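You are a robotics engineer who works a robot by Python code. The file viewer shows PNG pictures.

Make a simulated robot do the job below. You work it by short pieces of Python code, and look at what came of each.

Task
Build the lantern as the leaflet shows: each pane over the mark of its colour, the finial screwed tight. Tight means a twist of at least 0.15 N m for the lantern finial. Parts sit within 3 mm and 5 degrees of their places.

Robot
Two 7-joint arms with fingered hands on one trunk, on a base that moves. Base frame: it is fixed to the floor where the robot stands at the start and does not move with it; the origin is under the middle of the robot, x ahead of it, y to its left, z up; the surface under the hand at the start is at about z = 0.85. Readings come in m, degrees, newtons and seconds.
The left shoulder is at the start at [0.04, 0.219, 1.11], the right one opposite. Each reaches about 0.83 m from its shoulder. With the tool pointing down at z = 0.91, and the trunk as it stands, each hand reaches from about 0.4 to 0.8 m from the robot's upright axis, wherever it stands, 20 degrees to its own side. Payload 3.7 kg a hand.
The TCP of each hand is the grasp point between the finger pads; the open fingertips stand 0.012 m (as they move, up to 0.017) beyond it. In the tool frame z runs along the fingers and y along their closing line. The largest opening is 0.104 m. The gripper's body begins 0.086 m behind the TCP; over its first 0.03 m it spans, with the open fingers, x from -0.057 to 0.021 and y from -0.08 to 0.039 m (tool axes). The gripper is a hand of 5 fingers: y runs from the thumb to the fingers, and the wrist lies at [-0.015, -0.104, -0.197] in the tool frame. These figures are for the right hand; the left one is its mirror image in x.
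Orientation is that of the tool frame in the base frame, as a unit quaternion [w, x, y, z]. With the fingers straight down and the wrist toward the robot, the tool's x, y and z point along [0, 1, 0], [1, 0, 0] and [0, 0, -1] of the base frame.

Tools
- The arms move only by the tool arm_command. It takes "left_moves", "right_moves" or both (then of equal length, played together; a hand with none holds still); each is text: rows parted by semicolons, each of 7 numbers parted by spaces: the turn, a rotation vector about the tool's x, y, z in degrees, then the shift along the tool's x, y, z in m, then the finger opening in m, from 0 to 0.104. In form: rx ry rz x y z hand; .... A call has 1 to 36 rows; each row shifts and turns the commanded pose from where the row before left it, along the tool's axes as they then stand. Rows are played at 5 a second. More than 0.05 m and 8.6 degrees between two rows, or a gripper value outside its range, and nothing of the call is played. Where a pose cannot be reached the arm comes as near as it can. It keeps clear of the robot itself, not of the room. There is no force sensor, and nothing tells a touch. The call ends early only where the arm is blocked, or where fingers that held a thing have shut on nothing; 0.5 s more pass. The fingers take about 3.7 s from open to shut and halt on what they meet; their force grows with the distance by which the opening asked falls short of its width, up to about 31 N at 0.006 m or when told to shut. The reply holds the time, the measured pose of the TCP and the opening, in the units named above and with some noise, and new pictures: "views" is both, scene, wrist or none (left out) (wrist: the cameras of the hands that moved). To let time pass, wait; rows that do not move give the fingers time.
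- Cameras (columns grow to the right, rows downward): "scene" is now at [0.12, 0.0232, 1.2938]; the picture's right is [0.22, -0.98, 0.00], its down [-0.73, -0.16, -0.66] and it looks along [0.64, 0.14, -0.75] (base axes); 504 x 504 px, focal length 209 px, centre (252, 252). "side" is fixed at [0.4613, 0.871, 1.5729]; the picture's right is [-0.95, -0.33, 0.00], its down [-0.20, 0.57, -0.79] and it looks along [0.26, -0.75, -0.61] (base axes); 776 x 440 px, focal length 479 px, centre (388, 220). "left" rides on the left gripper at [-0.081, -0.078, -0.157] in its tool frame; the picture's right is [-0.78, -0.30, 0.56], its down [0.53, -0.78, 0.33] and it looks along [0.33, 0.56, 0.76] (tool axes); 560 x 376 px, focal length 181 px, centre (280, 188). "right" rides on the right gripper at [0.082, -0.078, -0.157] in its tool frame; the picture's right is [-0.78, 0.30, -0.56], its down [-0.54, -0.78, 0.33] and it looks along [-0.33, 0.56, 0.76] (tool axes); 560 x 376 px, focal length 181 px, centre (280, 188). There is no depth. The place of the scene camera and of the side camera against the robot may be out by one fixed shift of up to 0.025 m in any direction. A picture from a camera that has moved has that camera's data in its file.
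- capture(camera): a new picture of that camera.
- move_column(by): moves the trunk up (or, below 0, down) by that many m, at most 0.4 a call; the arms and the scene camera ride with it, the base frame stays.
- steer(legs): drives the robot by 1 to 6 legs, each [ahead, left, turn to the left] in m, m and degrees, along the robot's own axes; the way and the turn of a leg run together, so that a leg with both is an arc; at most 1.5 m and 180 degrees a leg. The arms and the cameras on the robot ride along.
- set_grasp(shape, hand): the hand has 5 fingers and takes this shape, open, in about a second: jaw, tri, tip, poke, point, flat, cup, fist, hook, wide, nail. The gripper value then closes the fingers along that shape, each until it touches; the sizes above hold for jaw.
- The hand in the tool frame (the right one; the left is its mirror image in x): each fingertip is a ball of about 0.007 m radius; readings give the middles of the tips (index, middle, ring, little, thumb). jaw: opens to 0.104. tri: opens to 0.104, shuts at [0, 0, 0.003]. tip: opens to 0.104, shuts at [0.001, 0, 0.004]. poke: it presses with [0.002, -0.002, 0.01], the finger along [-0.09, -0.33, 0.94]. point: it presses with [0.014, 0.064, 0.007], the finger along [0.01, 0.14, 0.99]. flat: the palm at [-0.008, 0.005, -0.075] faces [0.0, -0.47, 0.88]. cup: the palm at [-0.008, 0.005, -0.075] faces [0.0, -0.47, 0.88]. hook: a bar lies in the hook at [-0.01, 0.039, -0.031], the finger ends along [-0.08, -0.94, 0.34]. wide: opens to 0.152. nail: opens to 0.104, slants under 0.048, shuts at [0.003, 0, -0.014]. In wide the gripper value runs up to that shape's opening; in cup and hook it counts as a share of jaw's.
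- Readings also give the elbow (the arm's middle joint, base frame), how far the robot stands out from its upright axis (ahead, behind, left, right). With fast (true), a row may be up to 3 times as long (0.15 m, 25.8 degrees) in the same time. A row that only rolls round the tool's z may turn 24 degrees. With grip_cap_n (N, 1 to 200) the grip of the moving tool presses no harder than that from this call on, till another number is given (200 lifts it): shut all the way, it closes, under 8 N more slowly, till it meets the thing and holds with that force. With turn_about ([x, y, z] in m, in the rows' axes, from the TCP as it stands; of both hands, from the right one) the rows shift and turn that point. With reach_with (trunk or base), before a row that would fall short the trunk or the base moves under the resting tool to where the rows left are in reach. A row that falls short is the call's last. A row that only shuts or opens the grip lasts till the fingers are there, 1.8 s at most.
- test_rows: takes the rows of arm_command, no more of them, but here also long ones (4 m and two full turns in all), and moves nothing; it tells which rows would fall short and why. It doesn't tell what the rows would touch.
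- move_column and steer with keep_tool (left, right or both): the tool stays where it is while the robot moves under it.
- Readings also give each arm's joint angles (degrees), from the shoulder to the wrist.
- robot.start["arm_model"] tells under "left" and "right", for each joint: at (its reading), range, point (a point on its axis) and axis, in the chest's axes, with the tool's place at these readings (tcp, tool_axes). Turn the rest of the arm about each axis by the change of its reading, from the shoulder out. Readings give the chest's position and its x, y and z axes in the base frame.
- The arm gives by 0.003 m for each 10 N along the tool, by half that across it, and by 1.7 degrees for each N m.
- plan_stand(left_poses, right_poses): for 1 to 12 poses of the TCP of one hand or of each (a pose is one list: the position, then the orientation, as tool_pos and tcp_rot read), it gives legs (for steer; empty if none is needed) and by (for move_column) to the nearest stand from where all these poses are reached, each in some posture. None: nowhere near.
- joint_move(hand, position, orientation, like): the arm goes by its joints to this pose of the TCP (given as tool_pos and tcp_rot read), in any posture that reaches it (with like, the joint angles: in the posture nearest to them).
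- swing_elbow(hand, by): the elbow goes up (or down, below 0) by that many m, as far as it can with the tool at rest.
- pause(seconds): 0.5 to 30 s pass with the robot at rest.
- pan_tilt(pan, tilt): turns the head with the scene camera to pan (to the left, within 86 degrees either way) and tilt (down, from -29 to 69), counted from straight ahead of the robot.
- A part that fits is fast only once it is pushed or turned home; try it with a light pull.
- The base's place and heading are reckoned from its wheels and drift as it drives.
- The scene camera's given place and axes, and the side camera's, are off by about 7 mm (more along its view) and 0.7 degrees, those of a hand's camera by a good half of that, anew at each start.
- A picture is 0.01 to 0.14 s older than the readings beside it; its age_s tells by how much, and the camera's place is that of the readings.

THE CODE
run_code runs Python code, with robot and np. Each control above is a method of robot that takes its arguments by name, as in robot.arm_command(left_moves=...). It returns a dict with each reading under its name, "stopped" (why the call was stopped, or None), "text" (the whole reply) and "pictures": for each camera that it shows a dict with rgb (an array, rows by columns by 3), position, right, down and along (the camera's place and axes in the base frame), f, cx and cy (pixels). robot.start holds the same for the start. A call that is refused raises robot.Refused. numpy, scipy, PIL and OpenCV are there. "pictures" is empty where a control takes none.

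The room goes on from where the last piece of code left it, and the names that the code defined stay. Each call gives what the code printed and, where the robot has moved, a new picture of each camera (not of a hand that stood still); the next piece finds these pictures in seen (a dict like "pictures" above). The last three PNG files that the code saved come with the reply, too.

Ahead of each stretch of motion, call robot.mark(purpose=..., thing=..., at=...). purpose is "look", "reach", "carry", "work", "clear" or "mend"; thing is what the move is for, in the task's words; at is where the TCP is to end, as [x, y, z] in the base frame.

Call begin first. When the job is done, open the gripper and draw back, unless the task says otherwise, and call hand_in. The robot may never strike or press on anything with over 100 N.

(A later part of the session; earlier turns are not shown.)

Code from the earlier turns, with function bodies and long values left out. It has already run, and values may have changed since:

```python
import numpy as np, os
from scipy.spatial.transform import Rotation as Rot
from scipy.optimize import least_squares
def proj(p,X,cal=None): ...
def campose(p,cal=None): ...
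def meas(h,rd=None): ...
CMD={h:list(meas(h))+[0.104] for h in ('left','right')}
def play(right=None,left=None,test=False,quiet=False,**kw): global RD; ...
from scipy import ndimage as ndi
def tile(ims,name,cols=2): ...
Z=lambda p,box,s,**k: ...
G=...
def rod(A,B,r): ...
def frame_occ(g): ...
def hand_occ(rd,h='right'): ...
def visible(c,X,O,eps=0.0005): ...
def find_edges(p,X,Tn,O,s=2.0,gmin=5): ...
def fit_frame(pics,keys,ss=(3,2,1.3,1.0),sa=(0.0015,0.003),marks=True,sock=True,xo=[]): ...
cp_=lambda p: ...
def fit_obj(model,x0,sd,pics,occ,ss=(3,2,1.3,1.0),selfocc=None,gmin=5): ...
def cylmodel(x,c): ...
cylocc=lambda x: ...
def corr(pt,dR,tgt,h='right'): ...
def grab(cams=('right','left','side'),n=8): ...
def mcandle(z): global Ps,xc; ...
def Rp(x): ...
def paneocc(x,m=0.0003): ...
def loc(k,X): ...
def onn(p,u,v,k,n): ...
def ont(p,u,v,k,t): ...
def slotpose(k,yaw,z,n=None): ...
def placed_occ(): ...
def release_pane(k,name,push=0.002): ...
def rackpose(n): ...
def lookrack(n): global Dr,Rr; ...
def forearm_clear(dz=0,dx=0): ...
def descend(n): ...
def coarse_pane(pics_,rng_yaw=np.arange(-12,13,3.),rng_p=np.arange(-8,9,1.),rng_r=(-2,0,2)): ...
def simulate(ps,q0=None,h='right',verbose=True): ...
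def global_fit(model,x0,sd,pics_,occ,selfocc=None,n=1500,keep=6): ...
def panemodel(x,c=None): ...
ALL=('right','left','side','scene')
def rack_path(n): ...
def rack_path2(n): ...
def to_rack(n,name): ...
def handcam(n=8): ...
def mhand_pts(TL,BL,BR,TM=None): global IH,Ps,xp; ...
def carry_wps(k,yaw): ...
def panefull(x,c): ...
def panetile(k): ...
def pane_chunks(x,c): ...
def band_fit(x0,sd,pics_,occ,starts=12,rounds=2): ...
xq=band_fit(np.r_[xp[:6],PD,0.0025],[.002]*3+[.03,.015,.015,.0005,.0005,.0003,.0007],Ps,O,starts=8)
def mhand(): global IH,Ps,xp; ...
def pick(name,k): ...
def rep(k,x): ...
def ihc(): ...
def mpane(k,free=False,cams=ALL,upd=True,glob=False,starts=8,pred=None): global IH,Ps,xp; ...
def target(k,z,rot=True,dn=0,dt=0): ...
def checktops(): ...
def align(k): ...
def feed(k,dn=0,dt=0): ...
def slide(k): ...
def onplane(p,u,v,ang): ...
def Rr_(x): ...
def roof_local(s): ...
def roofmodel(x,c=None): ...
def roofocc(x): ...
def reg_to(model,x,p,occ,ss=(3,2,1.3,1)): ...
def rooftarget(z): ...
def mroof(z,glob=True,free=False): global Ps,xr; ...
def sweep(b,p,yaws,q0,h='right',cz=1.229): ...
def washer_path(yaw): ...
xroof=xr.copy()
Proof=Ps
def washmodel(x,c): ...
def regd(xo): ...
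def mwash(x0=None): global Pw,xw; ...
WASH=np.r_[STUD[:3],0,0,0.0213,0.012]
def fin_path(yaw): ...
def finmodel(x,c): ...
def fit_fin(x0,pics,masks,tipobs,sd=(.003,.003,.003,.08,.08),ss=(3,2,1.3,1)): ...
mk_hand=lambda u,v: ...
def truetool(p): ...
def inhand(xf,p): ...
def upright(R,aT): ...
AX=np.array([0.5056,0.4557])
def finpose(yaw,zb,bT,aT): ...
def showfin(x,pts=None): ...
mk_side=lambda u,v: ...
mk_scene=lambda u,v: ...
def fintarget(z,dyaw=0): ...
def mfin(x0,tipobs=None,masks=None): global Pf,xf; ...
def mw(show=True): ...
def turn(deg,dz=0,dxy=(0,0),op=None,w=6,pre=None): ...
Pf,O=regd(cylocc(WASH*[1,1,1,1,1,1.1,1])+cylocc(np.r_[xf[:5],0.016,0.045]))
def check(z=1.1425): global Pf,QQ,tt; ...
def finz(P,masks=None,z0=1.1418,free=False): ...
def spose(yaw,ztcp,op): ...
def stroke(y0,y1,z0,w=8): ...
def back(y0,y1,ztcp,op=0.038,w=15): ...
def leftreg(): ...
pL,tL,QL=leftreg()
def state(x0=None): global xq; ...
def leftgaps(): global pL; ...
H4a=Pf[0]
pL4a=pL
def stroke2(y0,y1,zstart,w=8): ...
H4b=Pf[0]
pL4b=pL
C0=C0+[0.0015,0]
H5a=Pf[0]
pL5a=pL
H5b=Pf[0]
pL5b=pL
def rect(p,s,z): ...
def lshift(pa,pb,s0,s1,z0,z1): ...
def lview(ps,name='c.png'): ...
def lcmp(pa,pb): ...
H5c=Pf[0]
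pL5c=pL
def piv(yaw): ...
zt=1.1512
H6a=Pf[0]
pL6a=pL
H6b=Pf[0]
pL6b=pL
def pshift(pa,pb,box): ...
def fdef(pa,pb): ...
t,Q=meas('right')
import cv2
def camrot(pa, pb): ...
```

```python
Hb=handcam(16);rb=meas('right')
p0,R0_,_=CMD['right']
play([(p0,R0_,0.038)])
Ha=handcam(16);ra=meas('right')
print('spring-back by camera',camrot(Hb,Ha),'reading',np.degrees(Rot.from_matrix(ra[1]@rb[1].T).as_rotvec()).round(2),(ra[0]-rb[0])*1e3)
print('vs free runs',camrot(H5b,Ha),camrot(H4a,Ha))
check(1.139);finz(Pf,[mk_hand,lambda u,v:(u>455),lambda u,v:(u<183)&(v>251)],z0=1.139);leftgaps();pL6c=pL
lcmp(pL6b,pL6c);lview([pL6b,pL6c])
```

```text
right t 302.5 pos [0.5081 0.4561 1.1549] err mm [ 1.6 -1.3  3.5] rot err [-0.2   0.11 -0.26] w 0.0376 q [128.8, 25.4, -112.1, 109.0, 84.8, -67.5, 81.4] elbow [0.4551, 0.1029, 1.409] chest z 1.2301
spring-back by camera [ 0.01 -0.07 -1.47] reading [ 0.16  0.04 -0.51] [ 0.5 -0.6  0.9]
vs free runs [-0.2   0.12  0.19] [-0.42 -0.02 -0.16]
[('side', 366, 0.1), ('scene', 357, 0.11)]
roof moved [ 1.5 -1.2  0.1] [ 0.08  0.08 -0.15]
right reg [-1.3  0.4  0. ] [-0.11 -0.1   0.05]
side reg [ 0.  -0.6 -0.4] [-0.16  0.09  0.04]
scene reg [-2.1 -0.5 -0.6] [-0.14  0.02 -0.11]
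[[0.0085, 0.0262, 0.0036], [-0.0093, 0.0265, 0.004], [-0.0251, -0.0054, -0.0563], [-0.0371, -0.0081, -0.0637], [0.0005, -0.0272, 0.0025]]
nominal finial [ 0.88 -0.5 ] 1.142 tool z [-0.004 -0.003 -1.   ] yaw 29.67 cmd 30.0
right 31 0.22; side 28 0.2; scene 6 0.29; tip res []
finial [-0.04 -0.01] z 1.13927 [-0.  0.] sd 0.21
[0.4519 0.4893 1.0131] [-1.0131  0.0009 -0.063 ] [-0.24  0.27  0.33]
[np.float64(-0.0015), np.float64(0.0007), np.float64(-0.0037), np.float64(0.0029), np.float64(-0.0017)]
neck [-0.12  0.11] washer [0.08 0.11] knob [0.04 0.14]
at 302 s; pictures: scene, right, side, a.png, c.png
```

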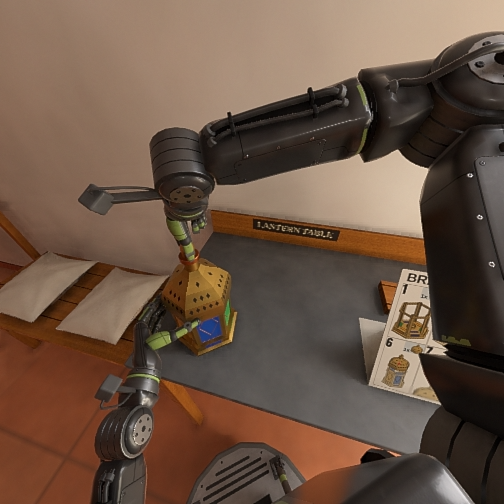

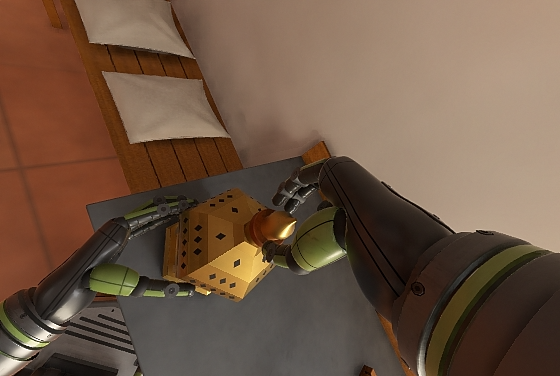

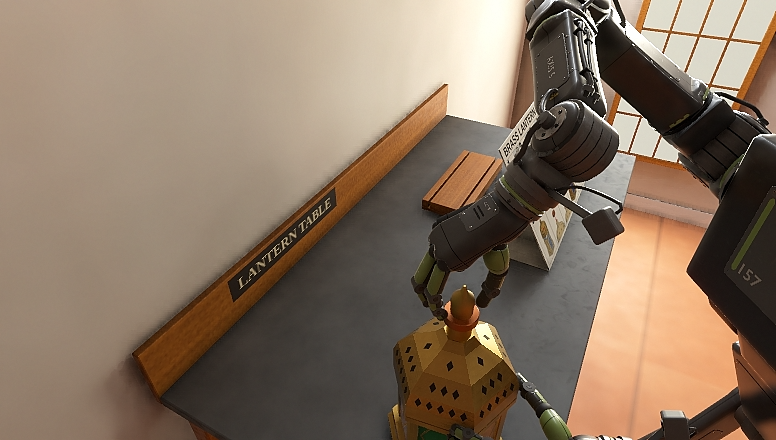

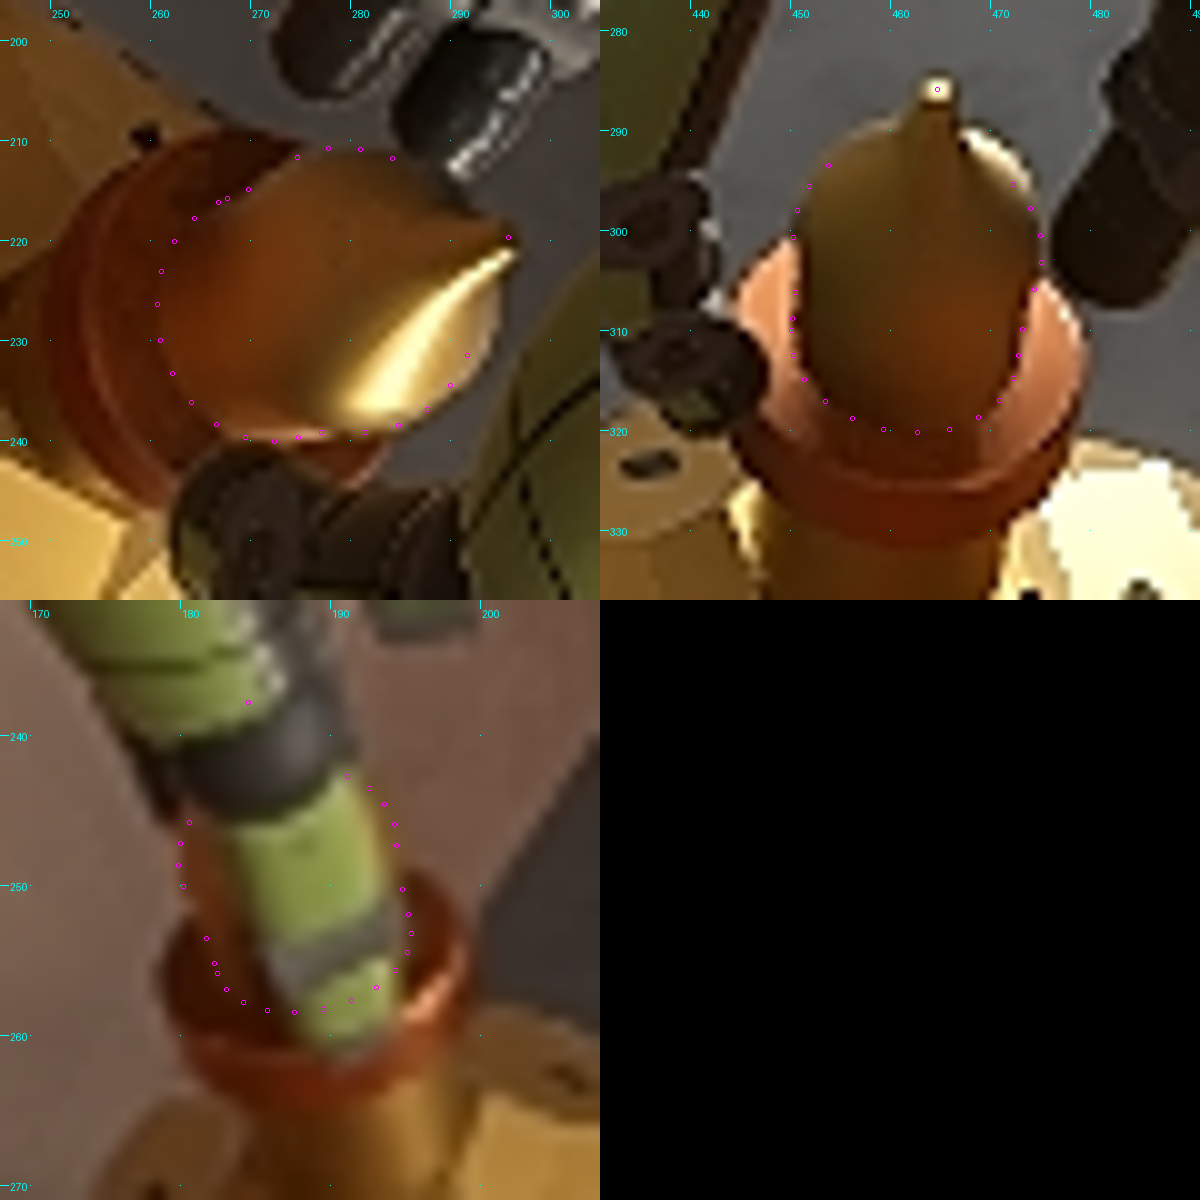

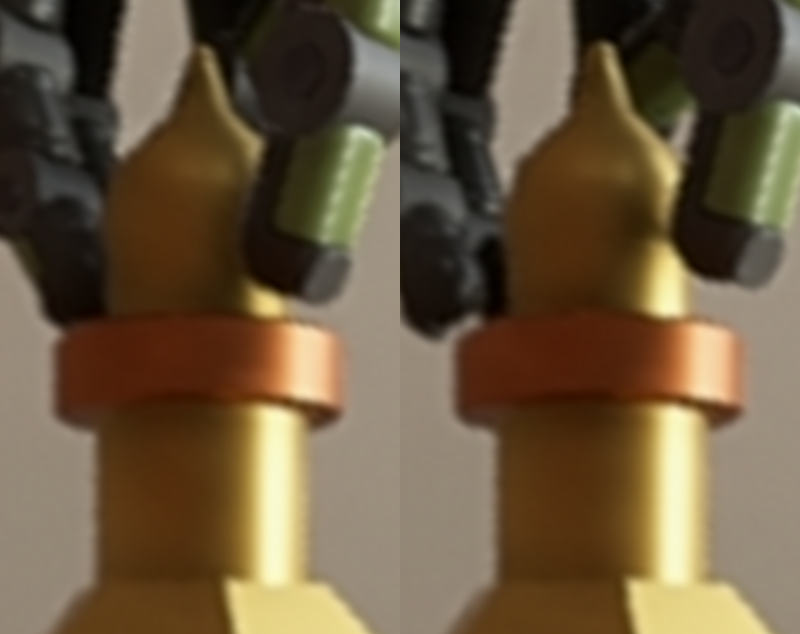

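```python
p0,R0_,_=CMD['right'];s0=(p0+[-0.0008,0.0005,-0.0012],R0_,0.038);s1=(s0[0],R0_,0)
play([s0,s1]+turn(-25,-0.0008,w=5,pre=s1),grip_cap_n=14)
check(1.139);finz(Pf,[mk_hand,lambda u,v:(u>455)&(u<470),lambda u,v:(u>190)&(v>251)],z0=1.139);leftgaps();H7=Pf[0];pL7=pL
lcmp(pL6b,pL7);lview([pL6b,pL6c,pL7])
```

```text
right t 305.5 pos [0.5069 0.4592 1.1521] err mm [0.7 1.5 2.7] rot err [-0.15 -0.17 -0.06] w 0.0181 q [130.6, 16.0, -114.3, 104.3, 88.9, -79.6, 104.7] elbow [0.4353, 0.1539, 1.4251] chest z 1.2306
[('side', 369, 0.1), ('scene', 359, 0.11)]
roof moved [ 1.5 -1.3 -0.1] [ 0.06  0.06 -0.18]
right reg [1.  1.3 0. ] [-0.17 -0.18 -0.07]
side reg [-0.3 -0.9 -0.5] [-0.18  0.11  0.02]
scene reg [-2.1 -0.7 -0.5] [-0.14  0.02 -0.04]
[[0.0091, 0.0144, 0.0039], [-0.0088, 0.0153, 0.0045], [-0.0256, -0.004, -0.0654], [-0.0371, -0.0063, -0.0706], [-0.003, -0.0199, 0.0025]]
nominal finial [-0.61  1.13] 1.14 tool z [-0.002 -0.002 -1.   ] yaw 4.96 cmd 5.0
right 29 0.19; side 10 0.09; scene 13 0.21; tip res []
finial [0.04 0.07] z 1.13939 [-0.  0.] sd 0.2
[0.4517 0.4894 1.0131] [-1.0131  0.0009 -0.0633] [-0.06  0.25  0.33]
[np.float64(-0.0014), np.float64(0.0008), np.float64(-0.0035), np.float64(0.0031), np.float64(-0.002)]
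neck [-0.17 -1.96] washer [0.05 0.14] knob [0.03 0.16]
at 305 s; pictures: scene, right, side, a.png, c.png
```

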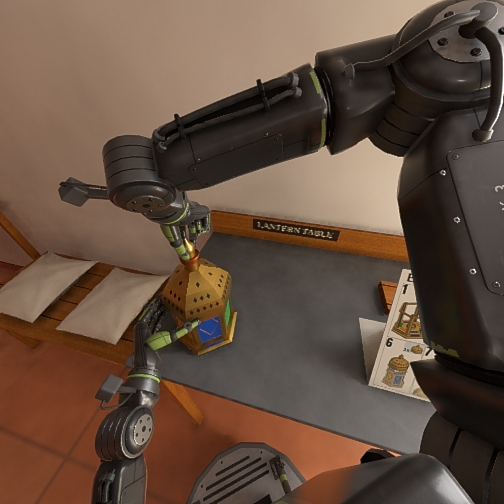

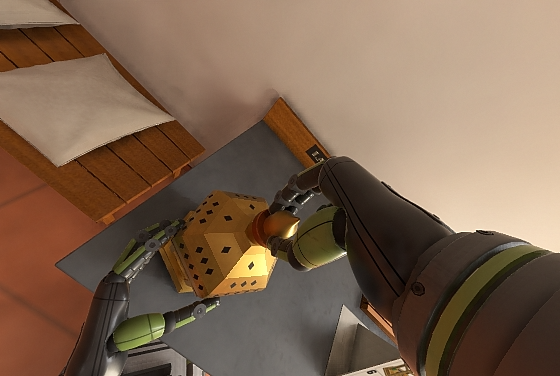

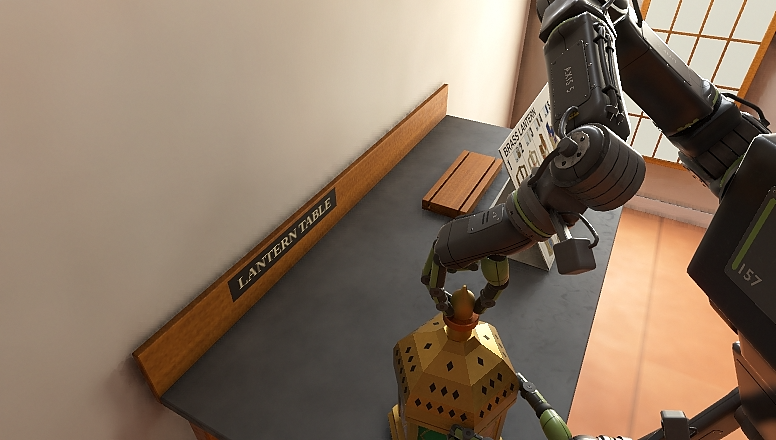

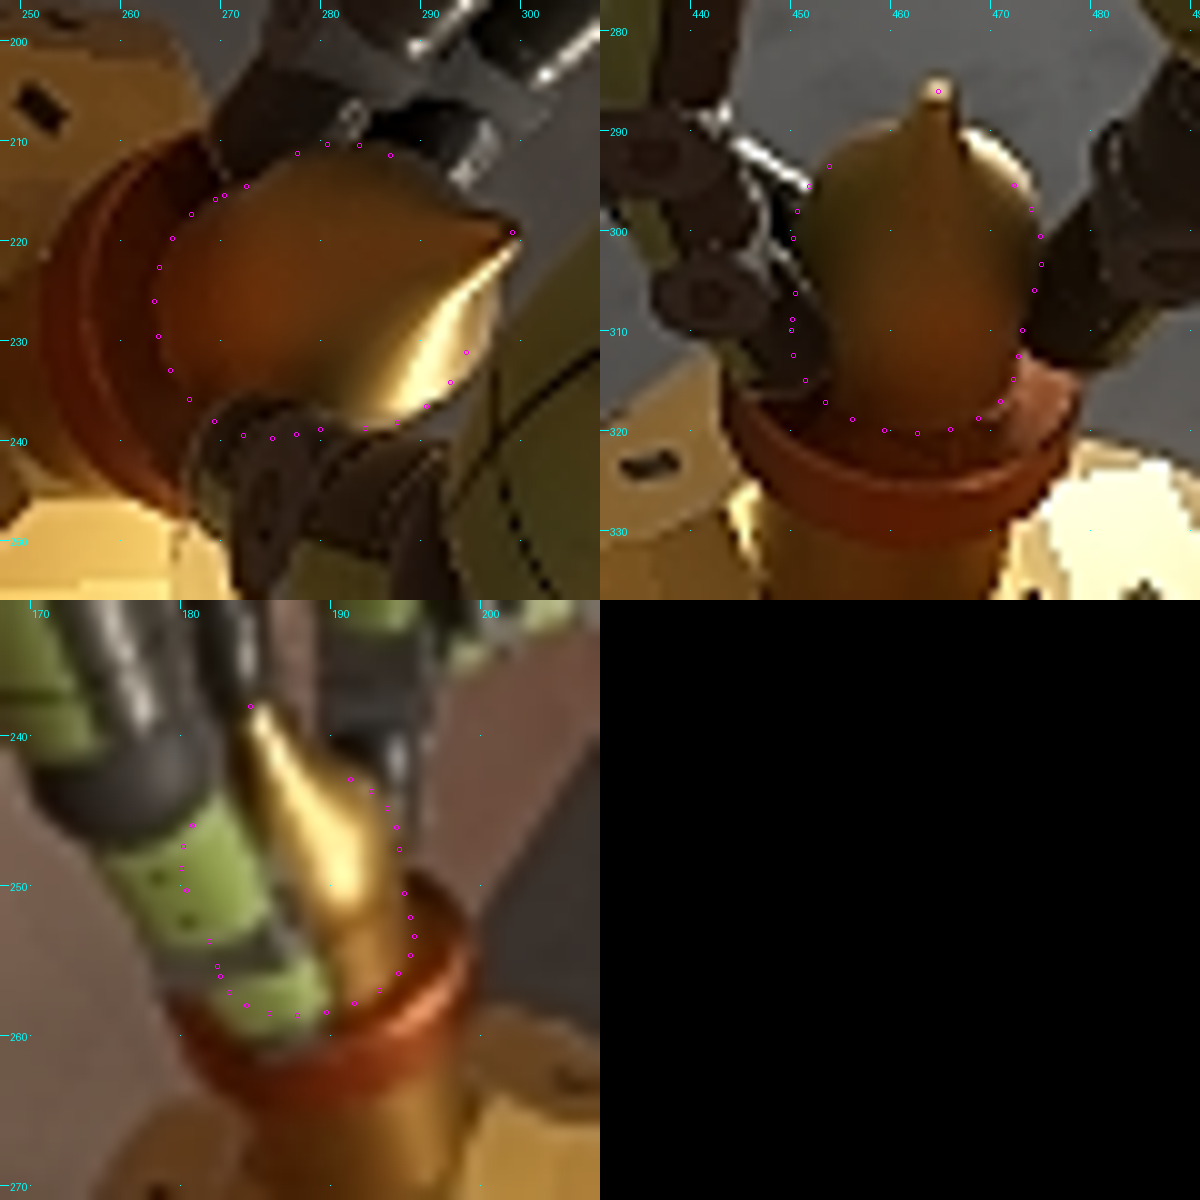

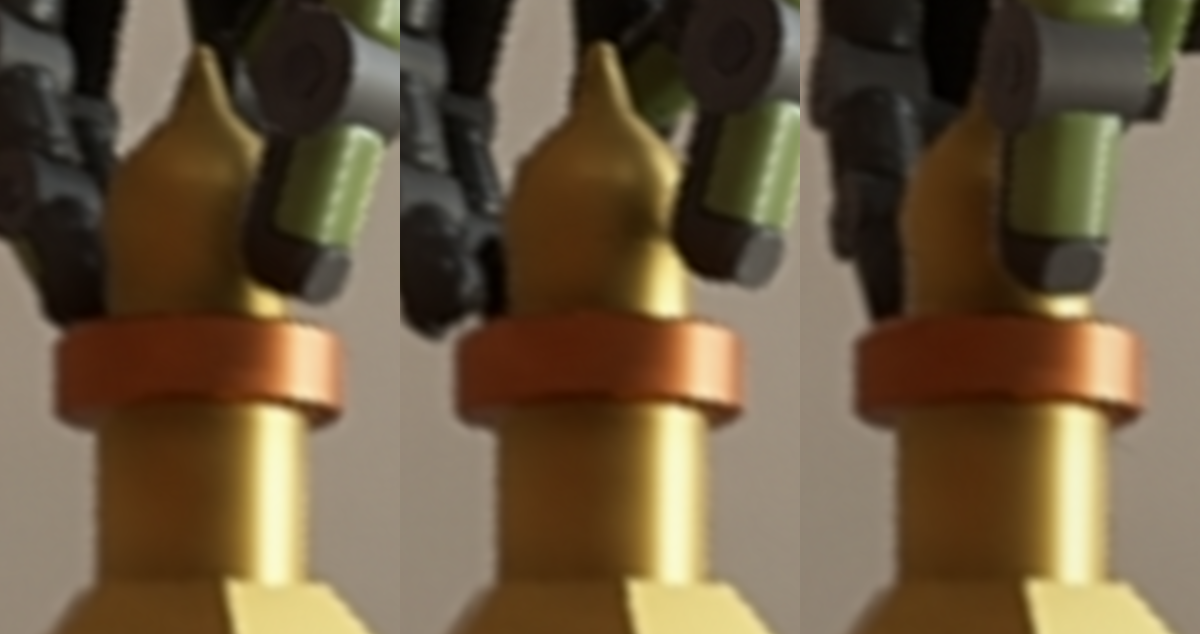

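```python
S7=Pf[1]
play(turn(-45,-0.0001,w=6))
check(1.139);finz(Pf,z0=1.139);leftgaps();H8=Pf[0];pL8=pL
lcmp(pL5c,pL8)
def lcmp2(pa,pb): print('bulge right',lshift(pa,pb,0.0,.013,1.160,1.176),'tip',lshift(pa,pb,-.001,.005,1.172,1.186),'washer',lshift(pa,pb,-.024,.024,1.122,1.139))
lcmp2(pL4b,pL5c);lcmp2(pL5c,pL8);fdef(H5c,H8);print(camrot(H5c,H8),camrot(H4b,H8))
lview([pL4b,pL5c,pL8])
tile([Z(H5c,(250,180,330,260),7.5,grid=10),Z(H8,(250,180,330,260),7.5,grid=10)],'b.png')
```

```text
right t 307.7 pos [0.5092 0.4572 1.1543] err mm [2.5 0.2 5. ] rot err [-0.16 -0.2   0.16] w 0.0192 q [129.2, 1.6, -118.5, 84.6, 106.6, -98.8, 134.1] elbow [0.4147, 0.2267, 1.425] chest z 1.2299
[('side', 361, 0.11), ('scene', 351, 0.11)]
roof moved [ 1.  -3.3  2.7] [-1.04  1.   -1.96]
right reg [-3.3  0.9  1.9] [-0.19 -0.03  0.1 ]
side reg [0.5 1.4 2.7] [-0.25 -0.06 -0.09]
scene reg [-3.5 -1.8  3. ] [-0.12 -0.12 -0.36]
[[0.0086, 0.0079, 0.0007], [-0.0093, 0.0161, 0.0033], [-0.0253, -0.0032, -0.065], [-0.0371, -0.0063, -0.0706], [0.0025, -0.0147, 0.002]]
nominal finial [2.47 3.04] 1.1387 tool z [ 0.002 -0.001 -1.   ] yaw -40.02 cmd -40.0
right 25 0.5; side 2 0.54; scene 18 0.19; tip res []
finial [0.02 0.1 ] z 1.13609 [-0. -0.] sd 0.29
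[0.4538 0.4898 1.0112] [-1.0112  0.0024 -0.0618] [-0.49  0.44  0.37]
[np.float64(-0.001), np.float64(0.0002), np.float64(-0.0032), np.float64(0.0033), np.float64(-0.0031)]
neck [-1.39 -0.64] washer [2.29 0.97] knob [1.97 0.98]
bulge right [ 0.07 -0.94] tip [-0.08 -0.67] washer [-0.   -0.07]
bulge right [0.18 1.58] tip [-0.95 -4.9 ] washer [2.29 0.97]
thumb [-0.11 -1.32] index [1.46 0.93] middle [-0.46 -0.93]
[ 0.1  -0.22  0.18] [ 0.07 -0.41  0.08]
at 308 s; pictures: scene, right, side, a.png, c.png, b.png
```

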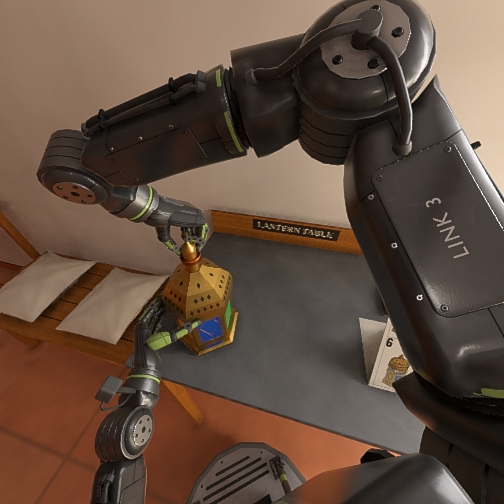

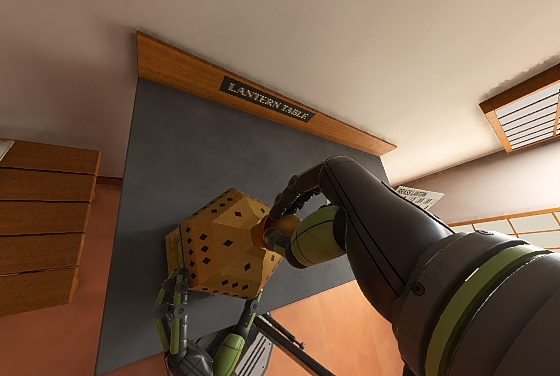

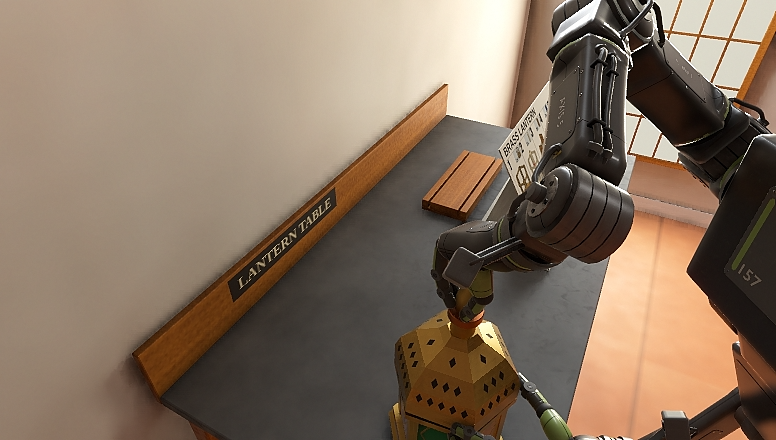

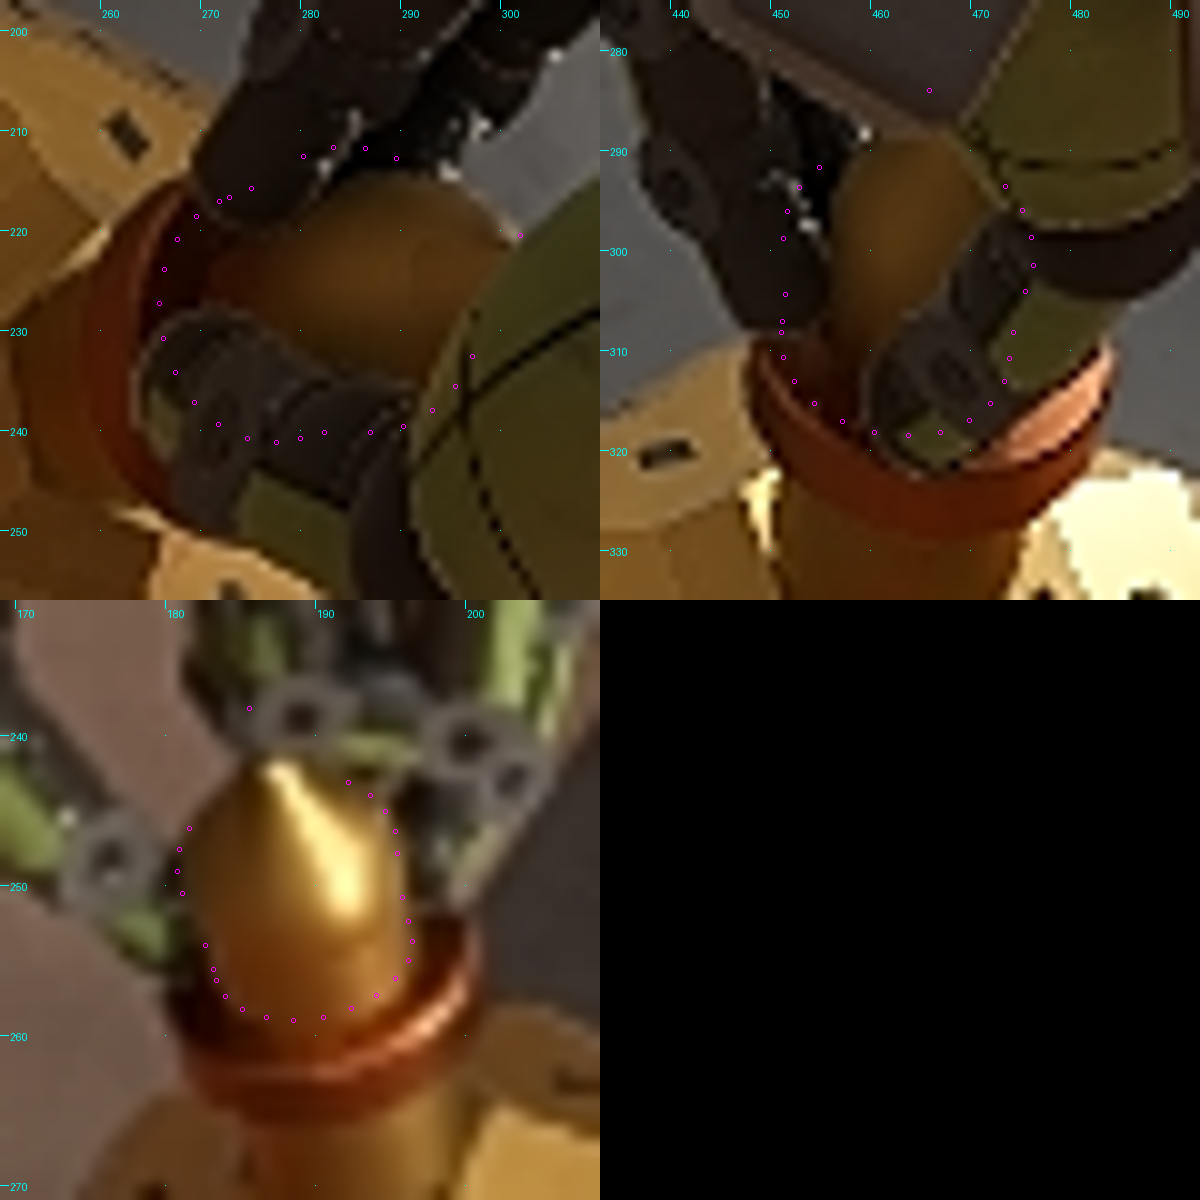

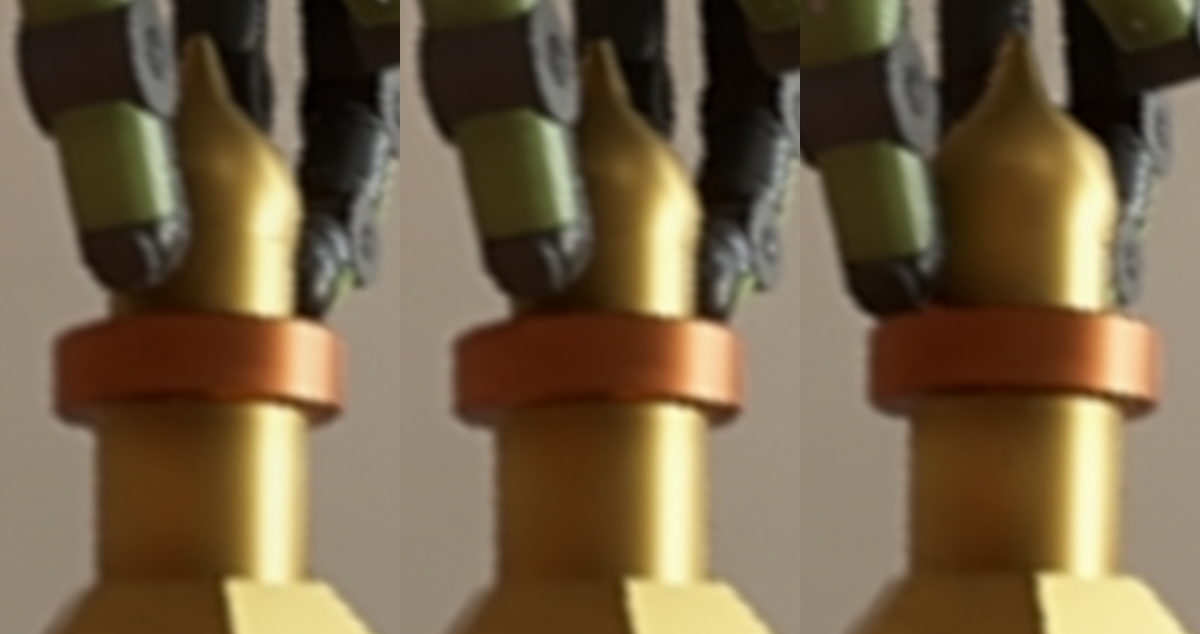

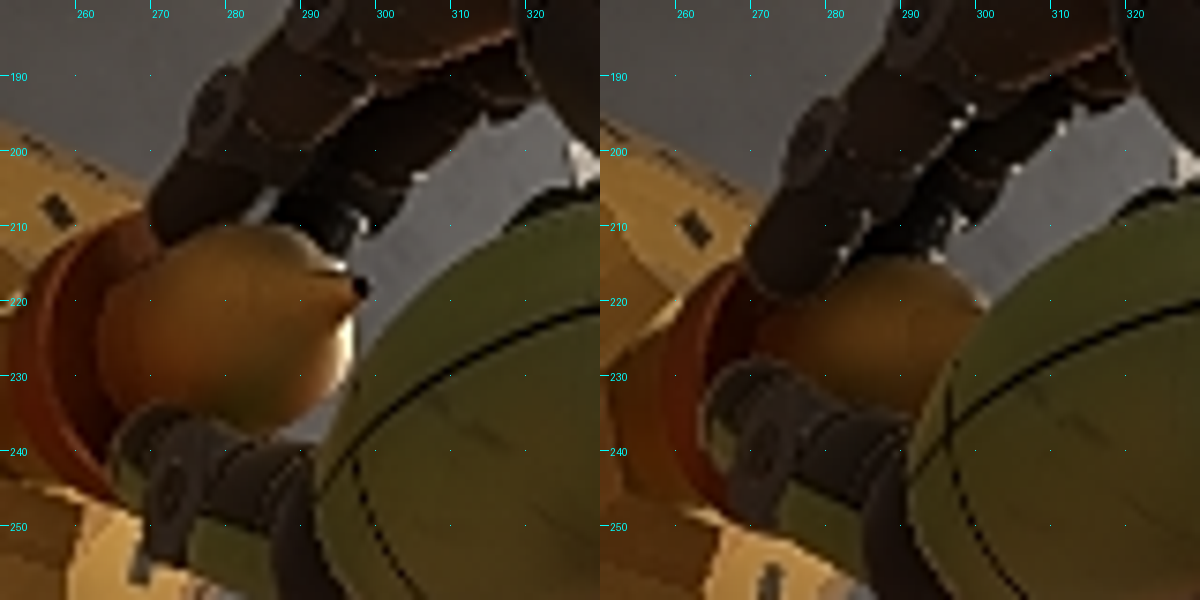

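```python
P=grab(ALL);xq8=xq.copy()
P[1]=pL8
tile([Z(pL7,(170,130,400,360),2.6,grid=0),Z(pL8,(170,130,400,360),2.6,grid=0),Z(Proof[3],(150,270,250,370),6,grid=10),Z(P[3],(150,270,250,370),6,grid=10),Z(H5c,(150,180,290,320),4.28,grid=10),Z(H8,(150,180,290,320),4.28,grid=10)],'a.png')
```

```text
at 308 s; pictures: a.png
```

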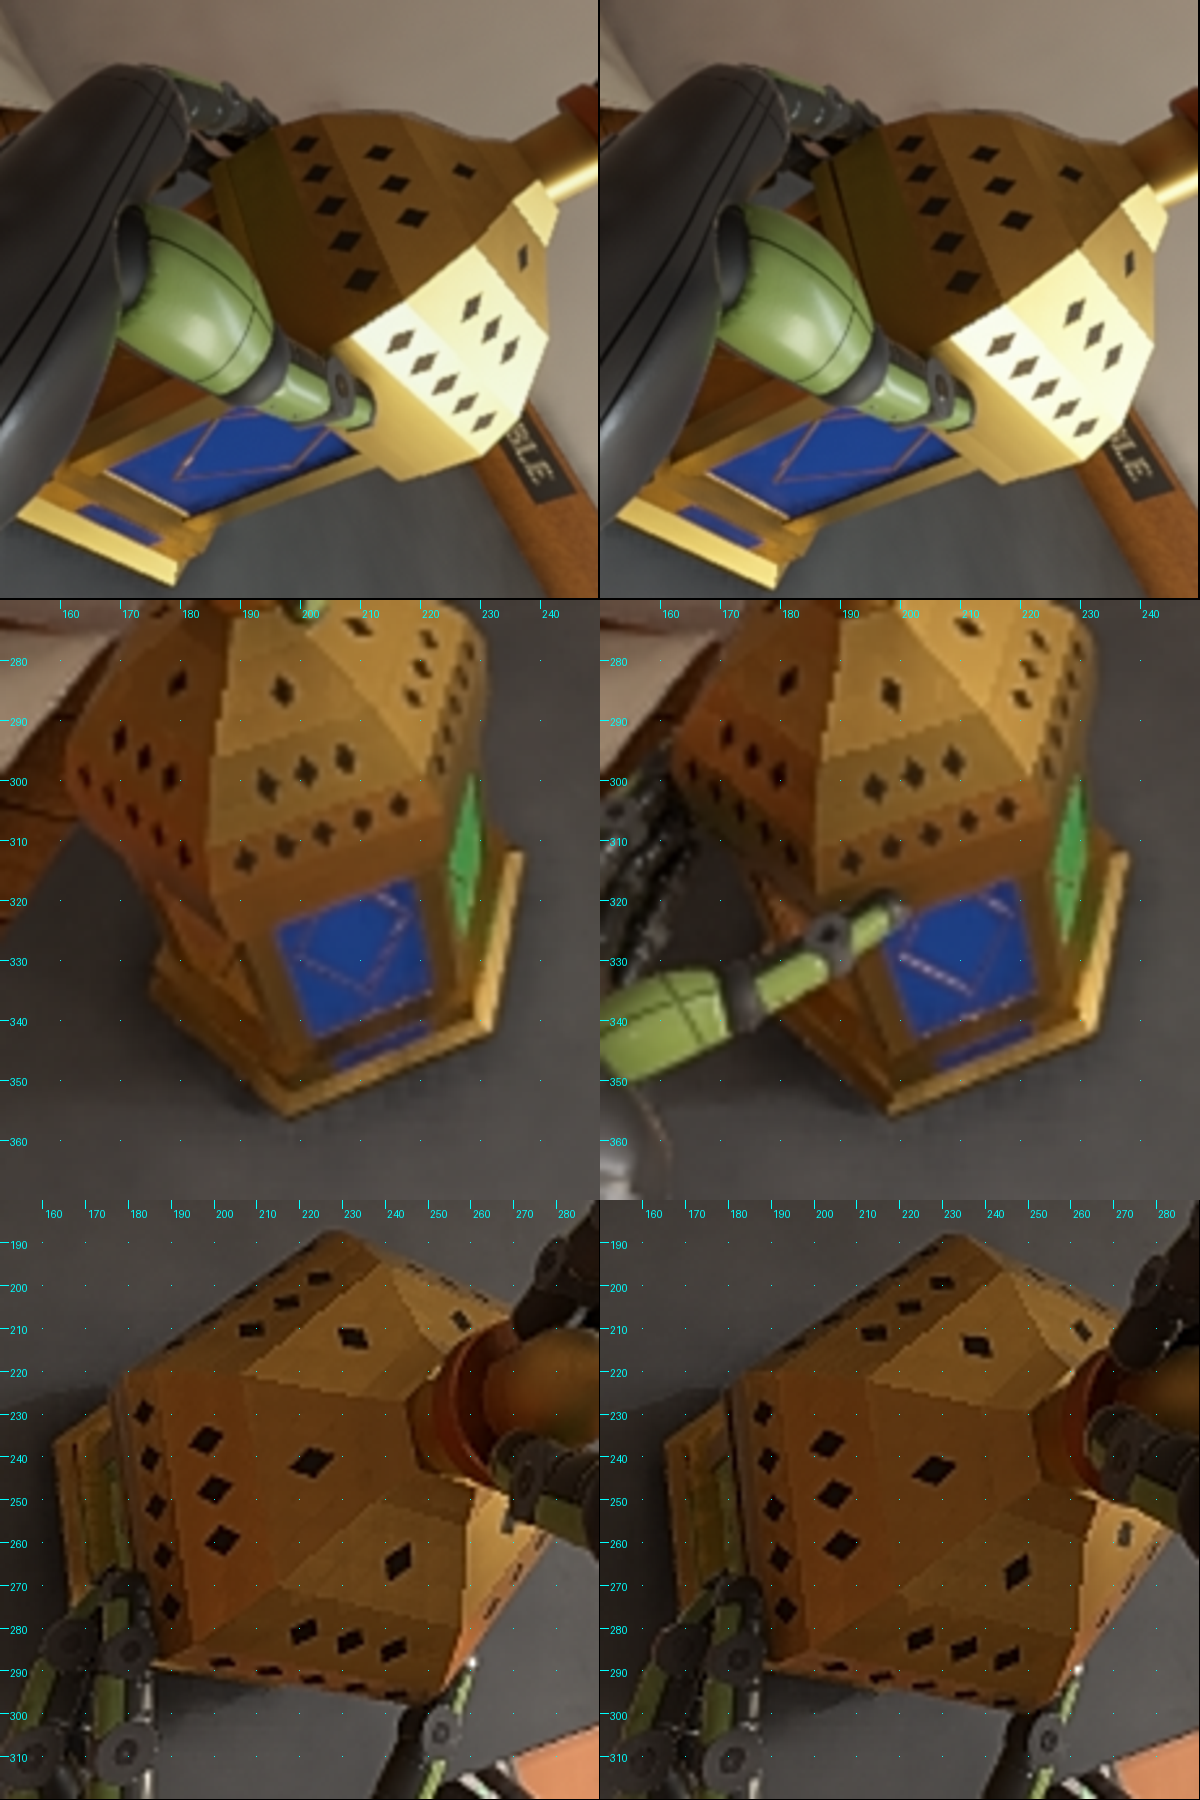

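```python
robot.mark(purpose='mend',thing='roof',at=[float(v) for v in CMD['right'][0]])
p0,R0_,_=CMD['right']
play([(p0,R0_,0.038)])
check(1.139);finz(Pf,z0=1.139);leftgaps();H9=Pf[0];pL9=pL
lcmp2(pL5c,pL9);lcmp2(pL6c,pL9)
lview([pL5c,pL6c,pL9])
tile([Z(pL9,(170,130,400,360),2.6,grid=0),Z(H9,(150,180,290,320),4.28,grid=10)],'b.png')
```

```text
right t 309.2 pos [0.5075 0.4558 1.153 ] err mm [ 0.8 -1.2  3.7] rot err [-0.15  0.06  0.05] w 0.0383 q [129.1, 1.7, -118.4, 84.8, 106.8, -98.8, 134.2] elbow [0.4121, 0.2231, 1.4231] chest z 1.2286
[('side', 367, 0.11), ('scene', 362, 0.11)]
roof moved [ 1.7 -5.1 -0.1] [-0.97  0.03 -0.15]
right reg [-1.5  0.8  1.5] [-0.11  0.    0.1 ]
side reg [ 2.2  1.4 -1.6] [-0.25 -0.24 -0.3 ]
scene reg [-3.  -1.   0.5] [-0.08 -0.32 -0.4 ]
[[0.0089, 0.0258, 0.0037], [-0.0087, 0.0266, 0.004], [-0.0257, -0.0063, -0.0589], [-0.0367, -0.0082, -0.0623], [-0.001, -0.0268, 0.0024]]
nominal finial [0.37 0.25] 1.1389 tool z [-0.001 -0.002 -1.   ] yaw -40.08 cmd -40.0
right 24 0.25; side 25 0.21; scene 32 0.25; tip res []
finial [ 0.05 -0.14] z 1.13930 [0. 0.] sd 0.21
[0.4505 0.4908 1.0105] [-1.0105  0.0015 -0.0651] [-0.11  0.21  0.79]
[np.float64(-0.0008), np.float64(0.0005), np.float64(-0.0019), np.float64(0.0046), np.float64(-0.0009)]
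bulge right [ 0.25 -0.27] tip [ 0.68 -1.39] washer [ 0.42 -0.15]
bulge right [ 0.06 -0.53] tip [ 0.51 -0.86] washer [ 0.31 -0.07]
at 309 s; pictures: scene, right, side, a.png, c.png, b.png
```

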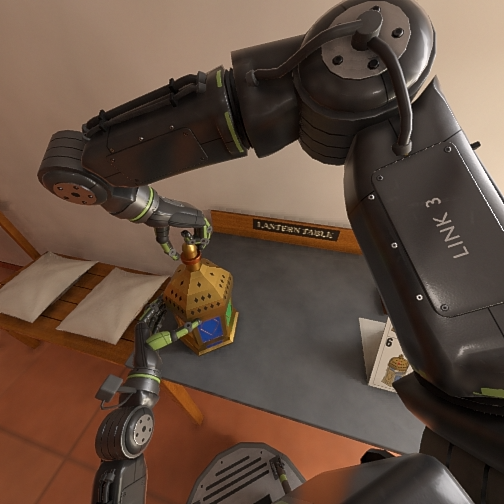

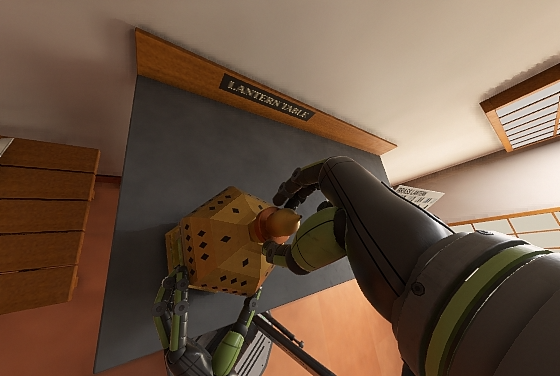

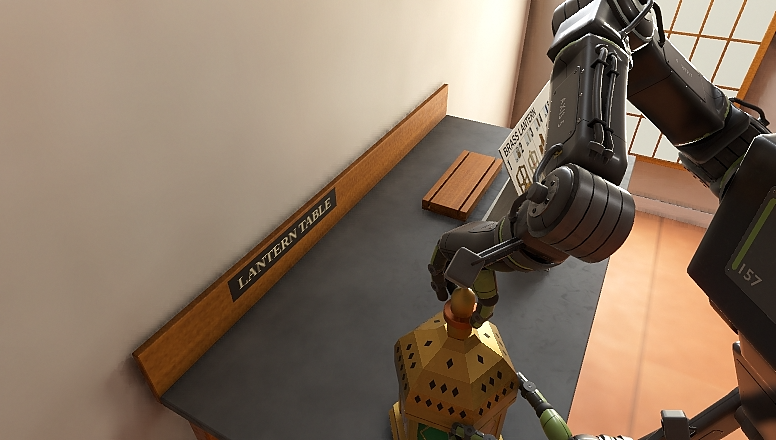

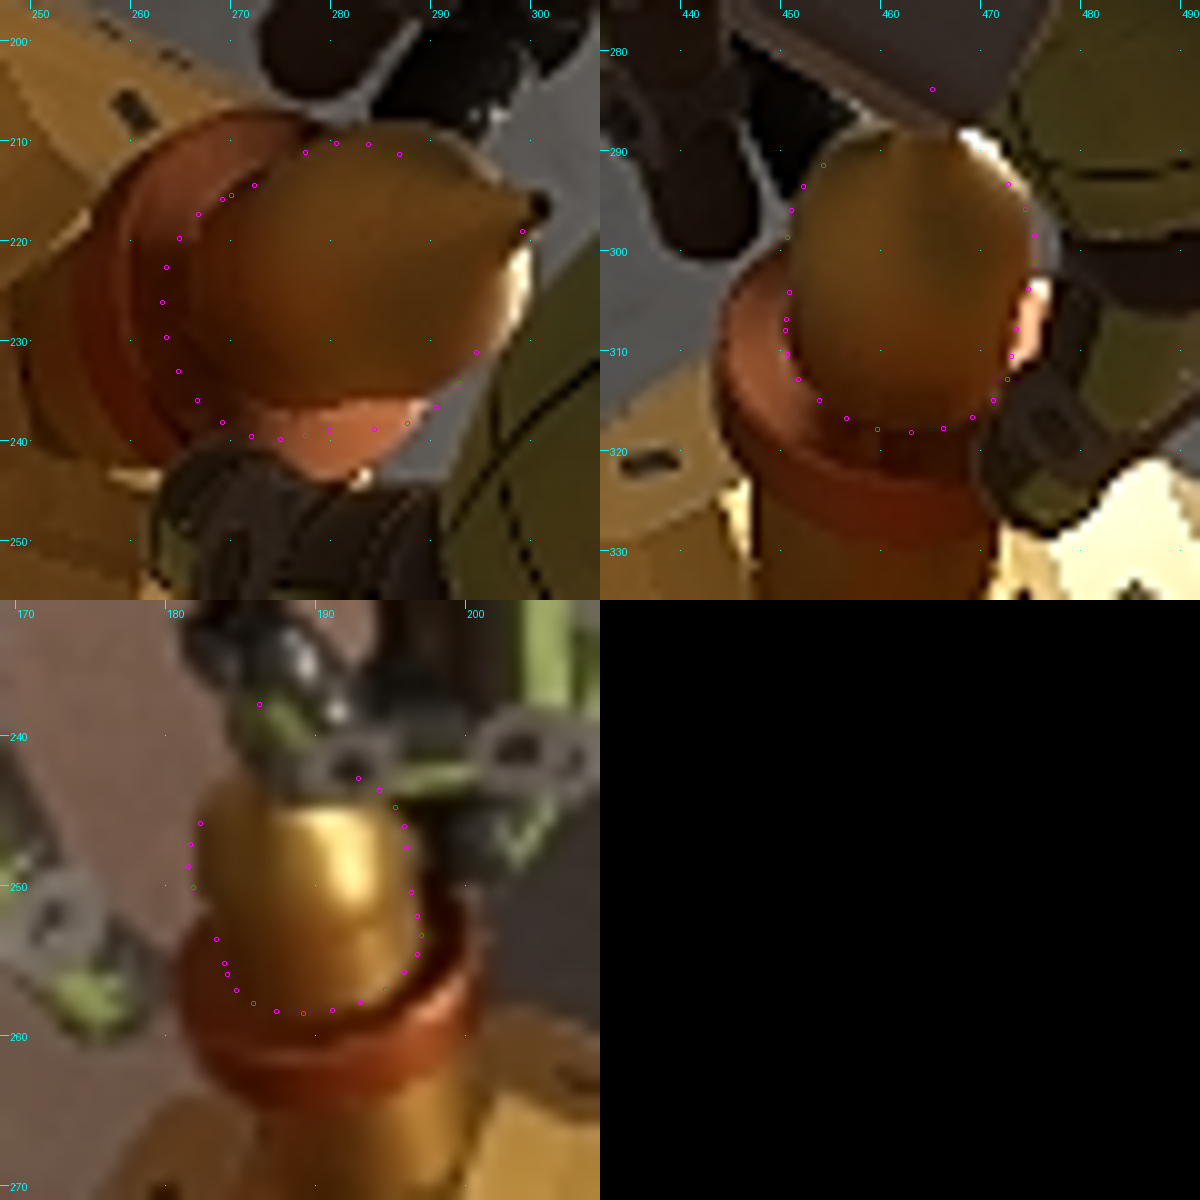

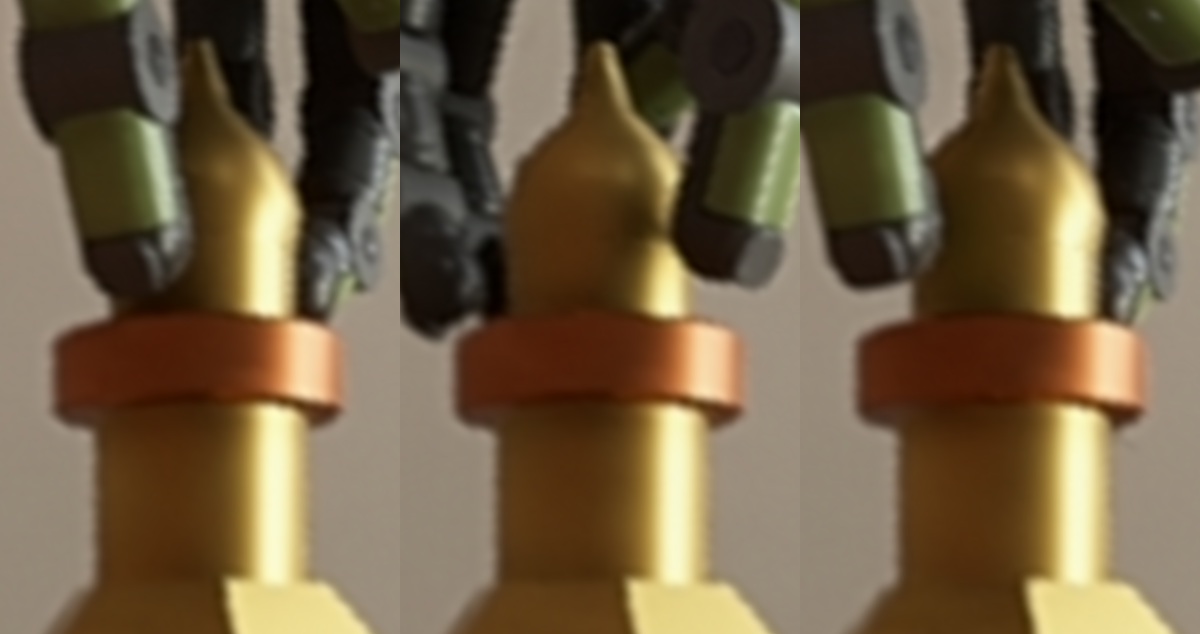

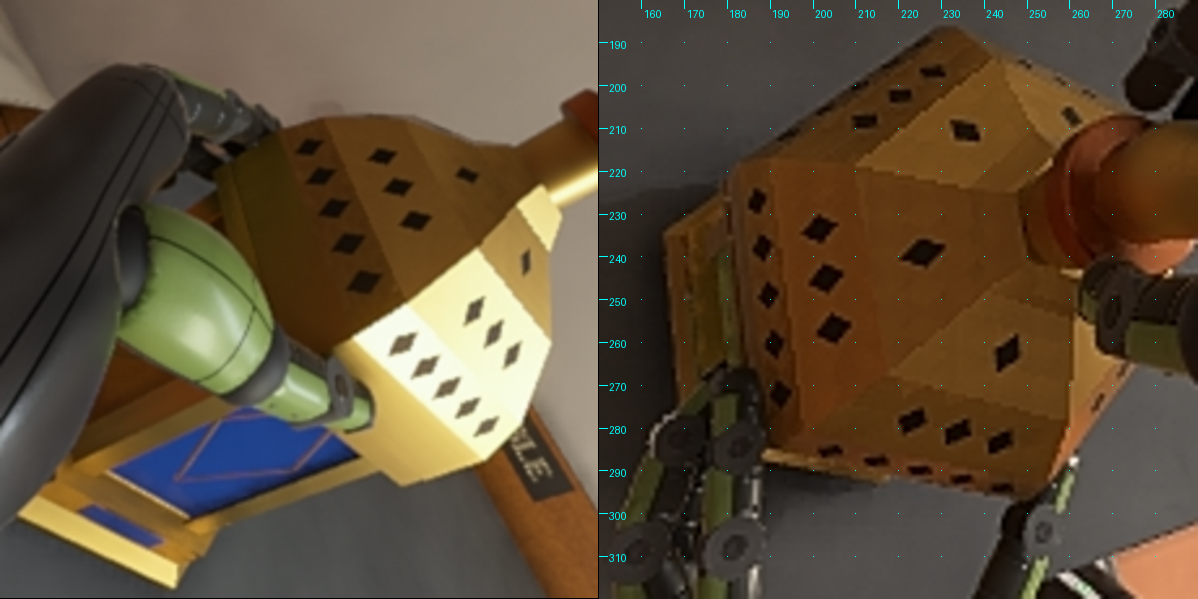

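```python
xroof0=xroof.copy();AX0=AX.copy();G0_=dict(G)
def setref(dx,dy,da):
    global xroof,AX,WASH
    xroof=xroof0+[dx,dy,0,np.radians(da),0,0];AX=AX0+[dx,dy];WASH=np.r_[AX,WASH[2:]]
setref(0.0016,-0.0051,-0.97)
check(1.139);finz(Pf,z0=1.139);finz(Pf,z0=1.139,free=True);leftgaps();pL9=pL
```

```text
[('side', 366, 0.11), ('scene', 362, 0.11)]
roof moved [ 0.1 -0.  -0.1] [-0.01  0.02 -0.15]
right reg [-0.3  0.8  1.2] [-0.05 -0.05 -0.01]
side reg [-0.4 -1.7  0.7] [-0.16  0.04 -0.  ]
scene reg [-1.2 -1.1  0.4] [-0.1   0.07 -0.09]
[[0.0089, 0.0258, 0.0037], [-0.0087, 0.0266, 0.004], [-0.0257, -0.0063, -0.0589], [-0.0367, -0.0082, -0.0623], [-0.001, -0.0268, 0.0024]]
nominal finial [-1.4   4.66] 1.1397 tool z [-0.002 -0.002 -1.   ] yaw -39.95 cmd -40.0
right 30 0.11; side 24 0.17; scene 35 0.2; tip res []
finial [ 0.05 -0.04] z 1.13918 [0. 0.] sd 0.17
right 30 0.11; side 23 0.18; scene 35 0.2; tip res []
finial [ 0.1  -0.05] z 1.13910 [0.68 0.02] sd 0.18
[0.452  0.4866 1.0105] [-1.0105  0.0022 -0.0656] [-0.09  0.31  0.24]
[np.float64(-0.0003), np.float64(0.0011), np.float64(-0.0013), np.float64(0.0054), np.float64(-0.001)]
at 309 s; pictures: a.png
```

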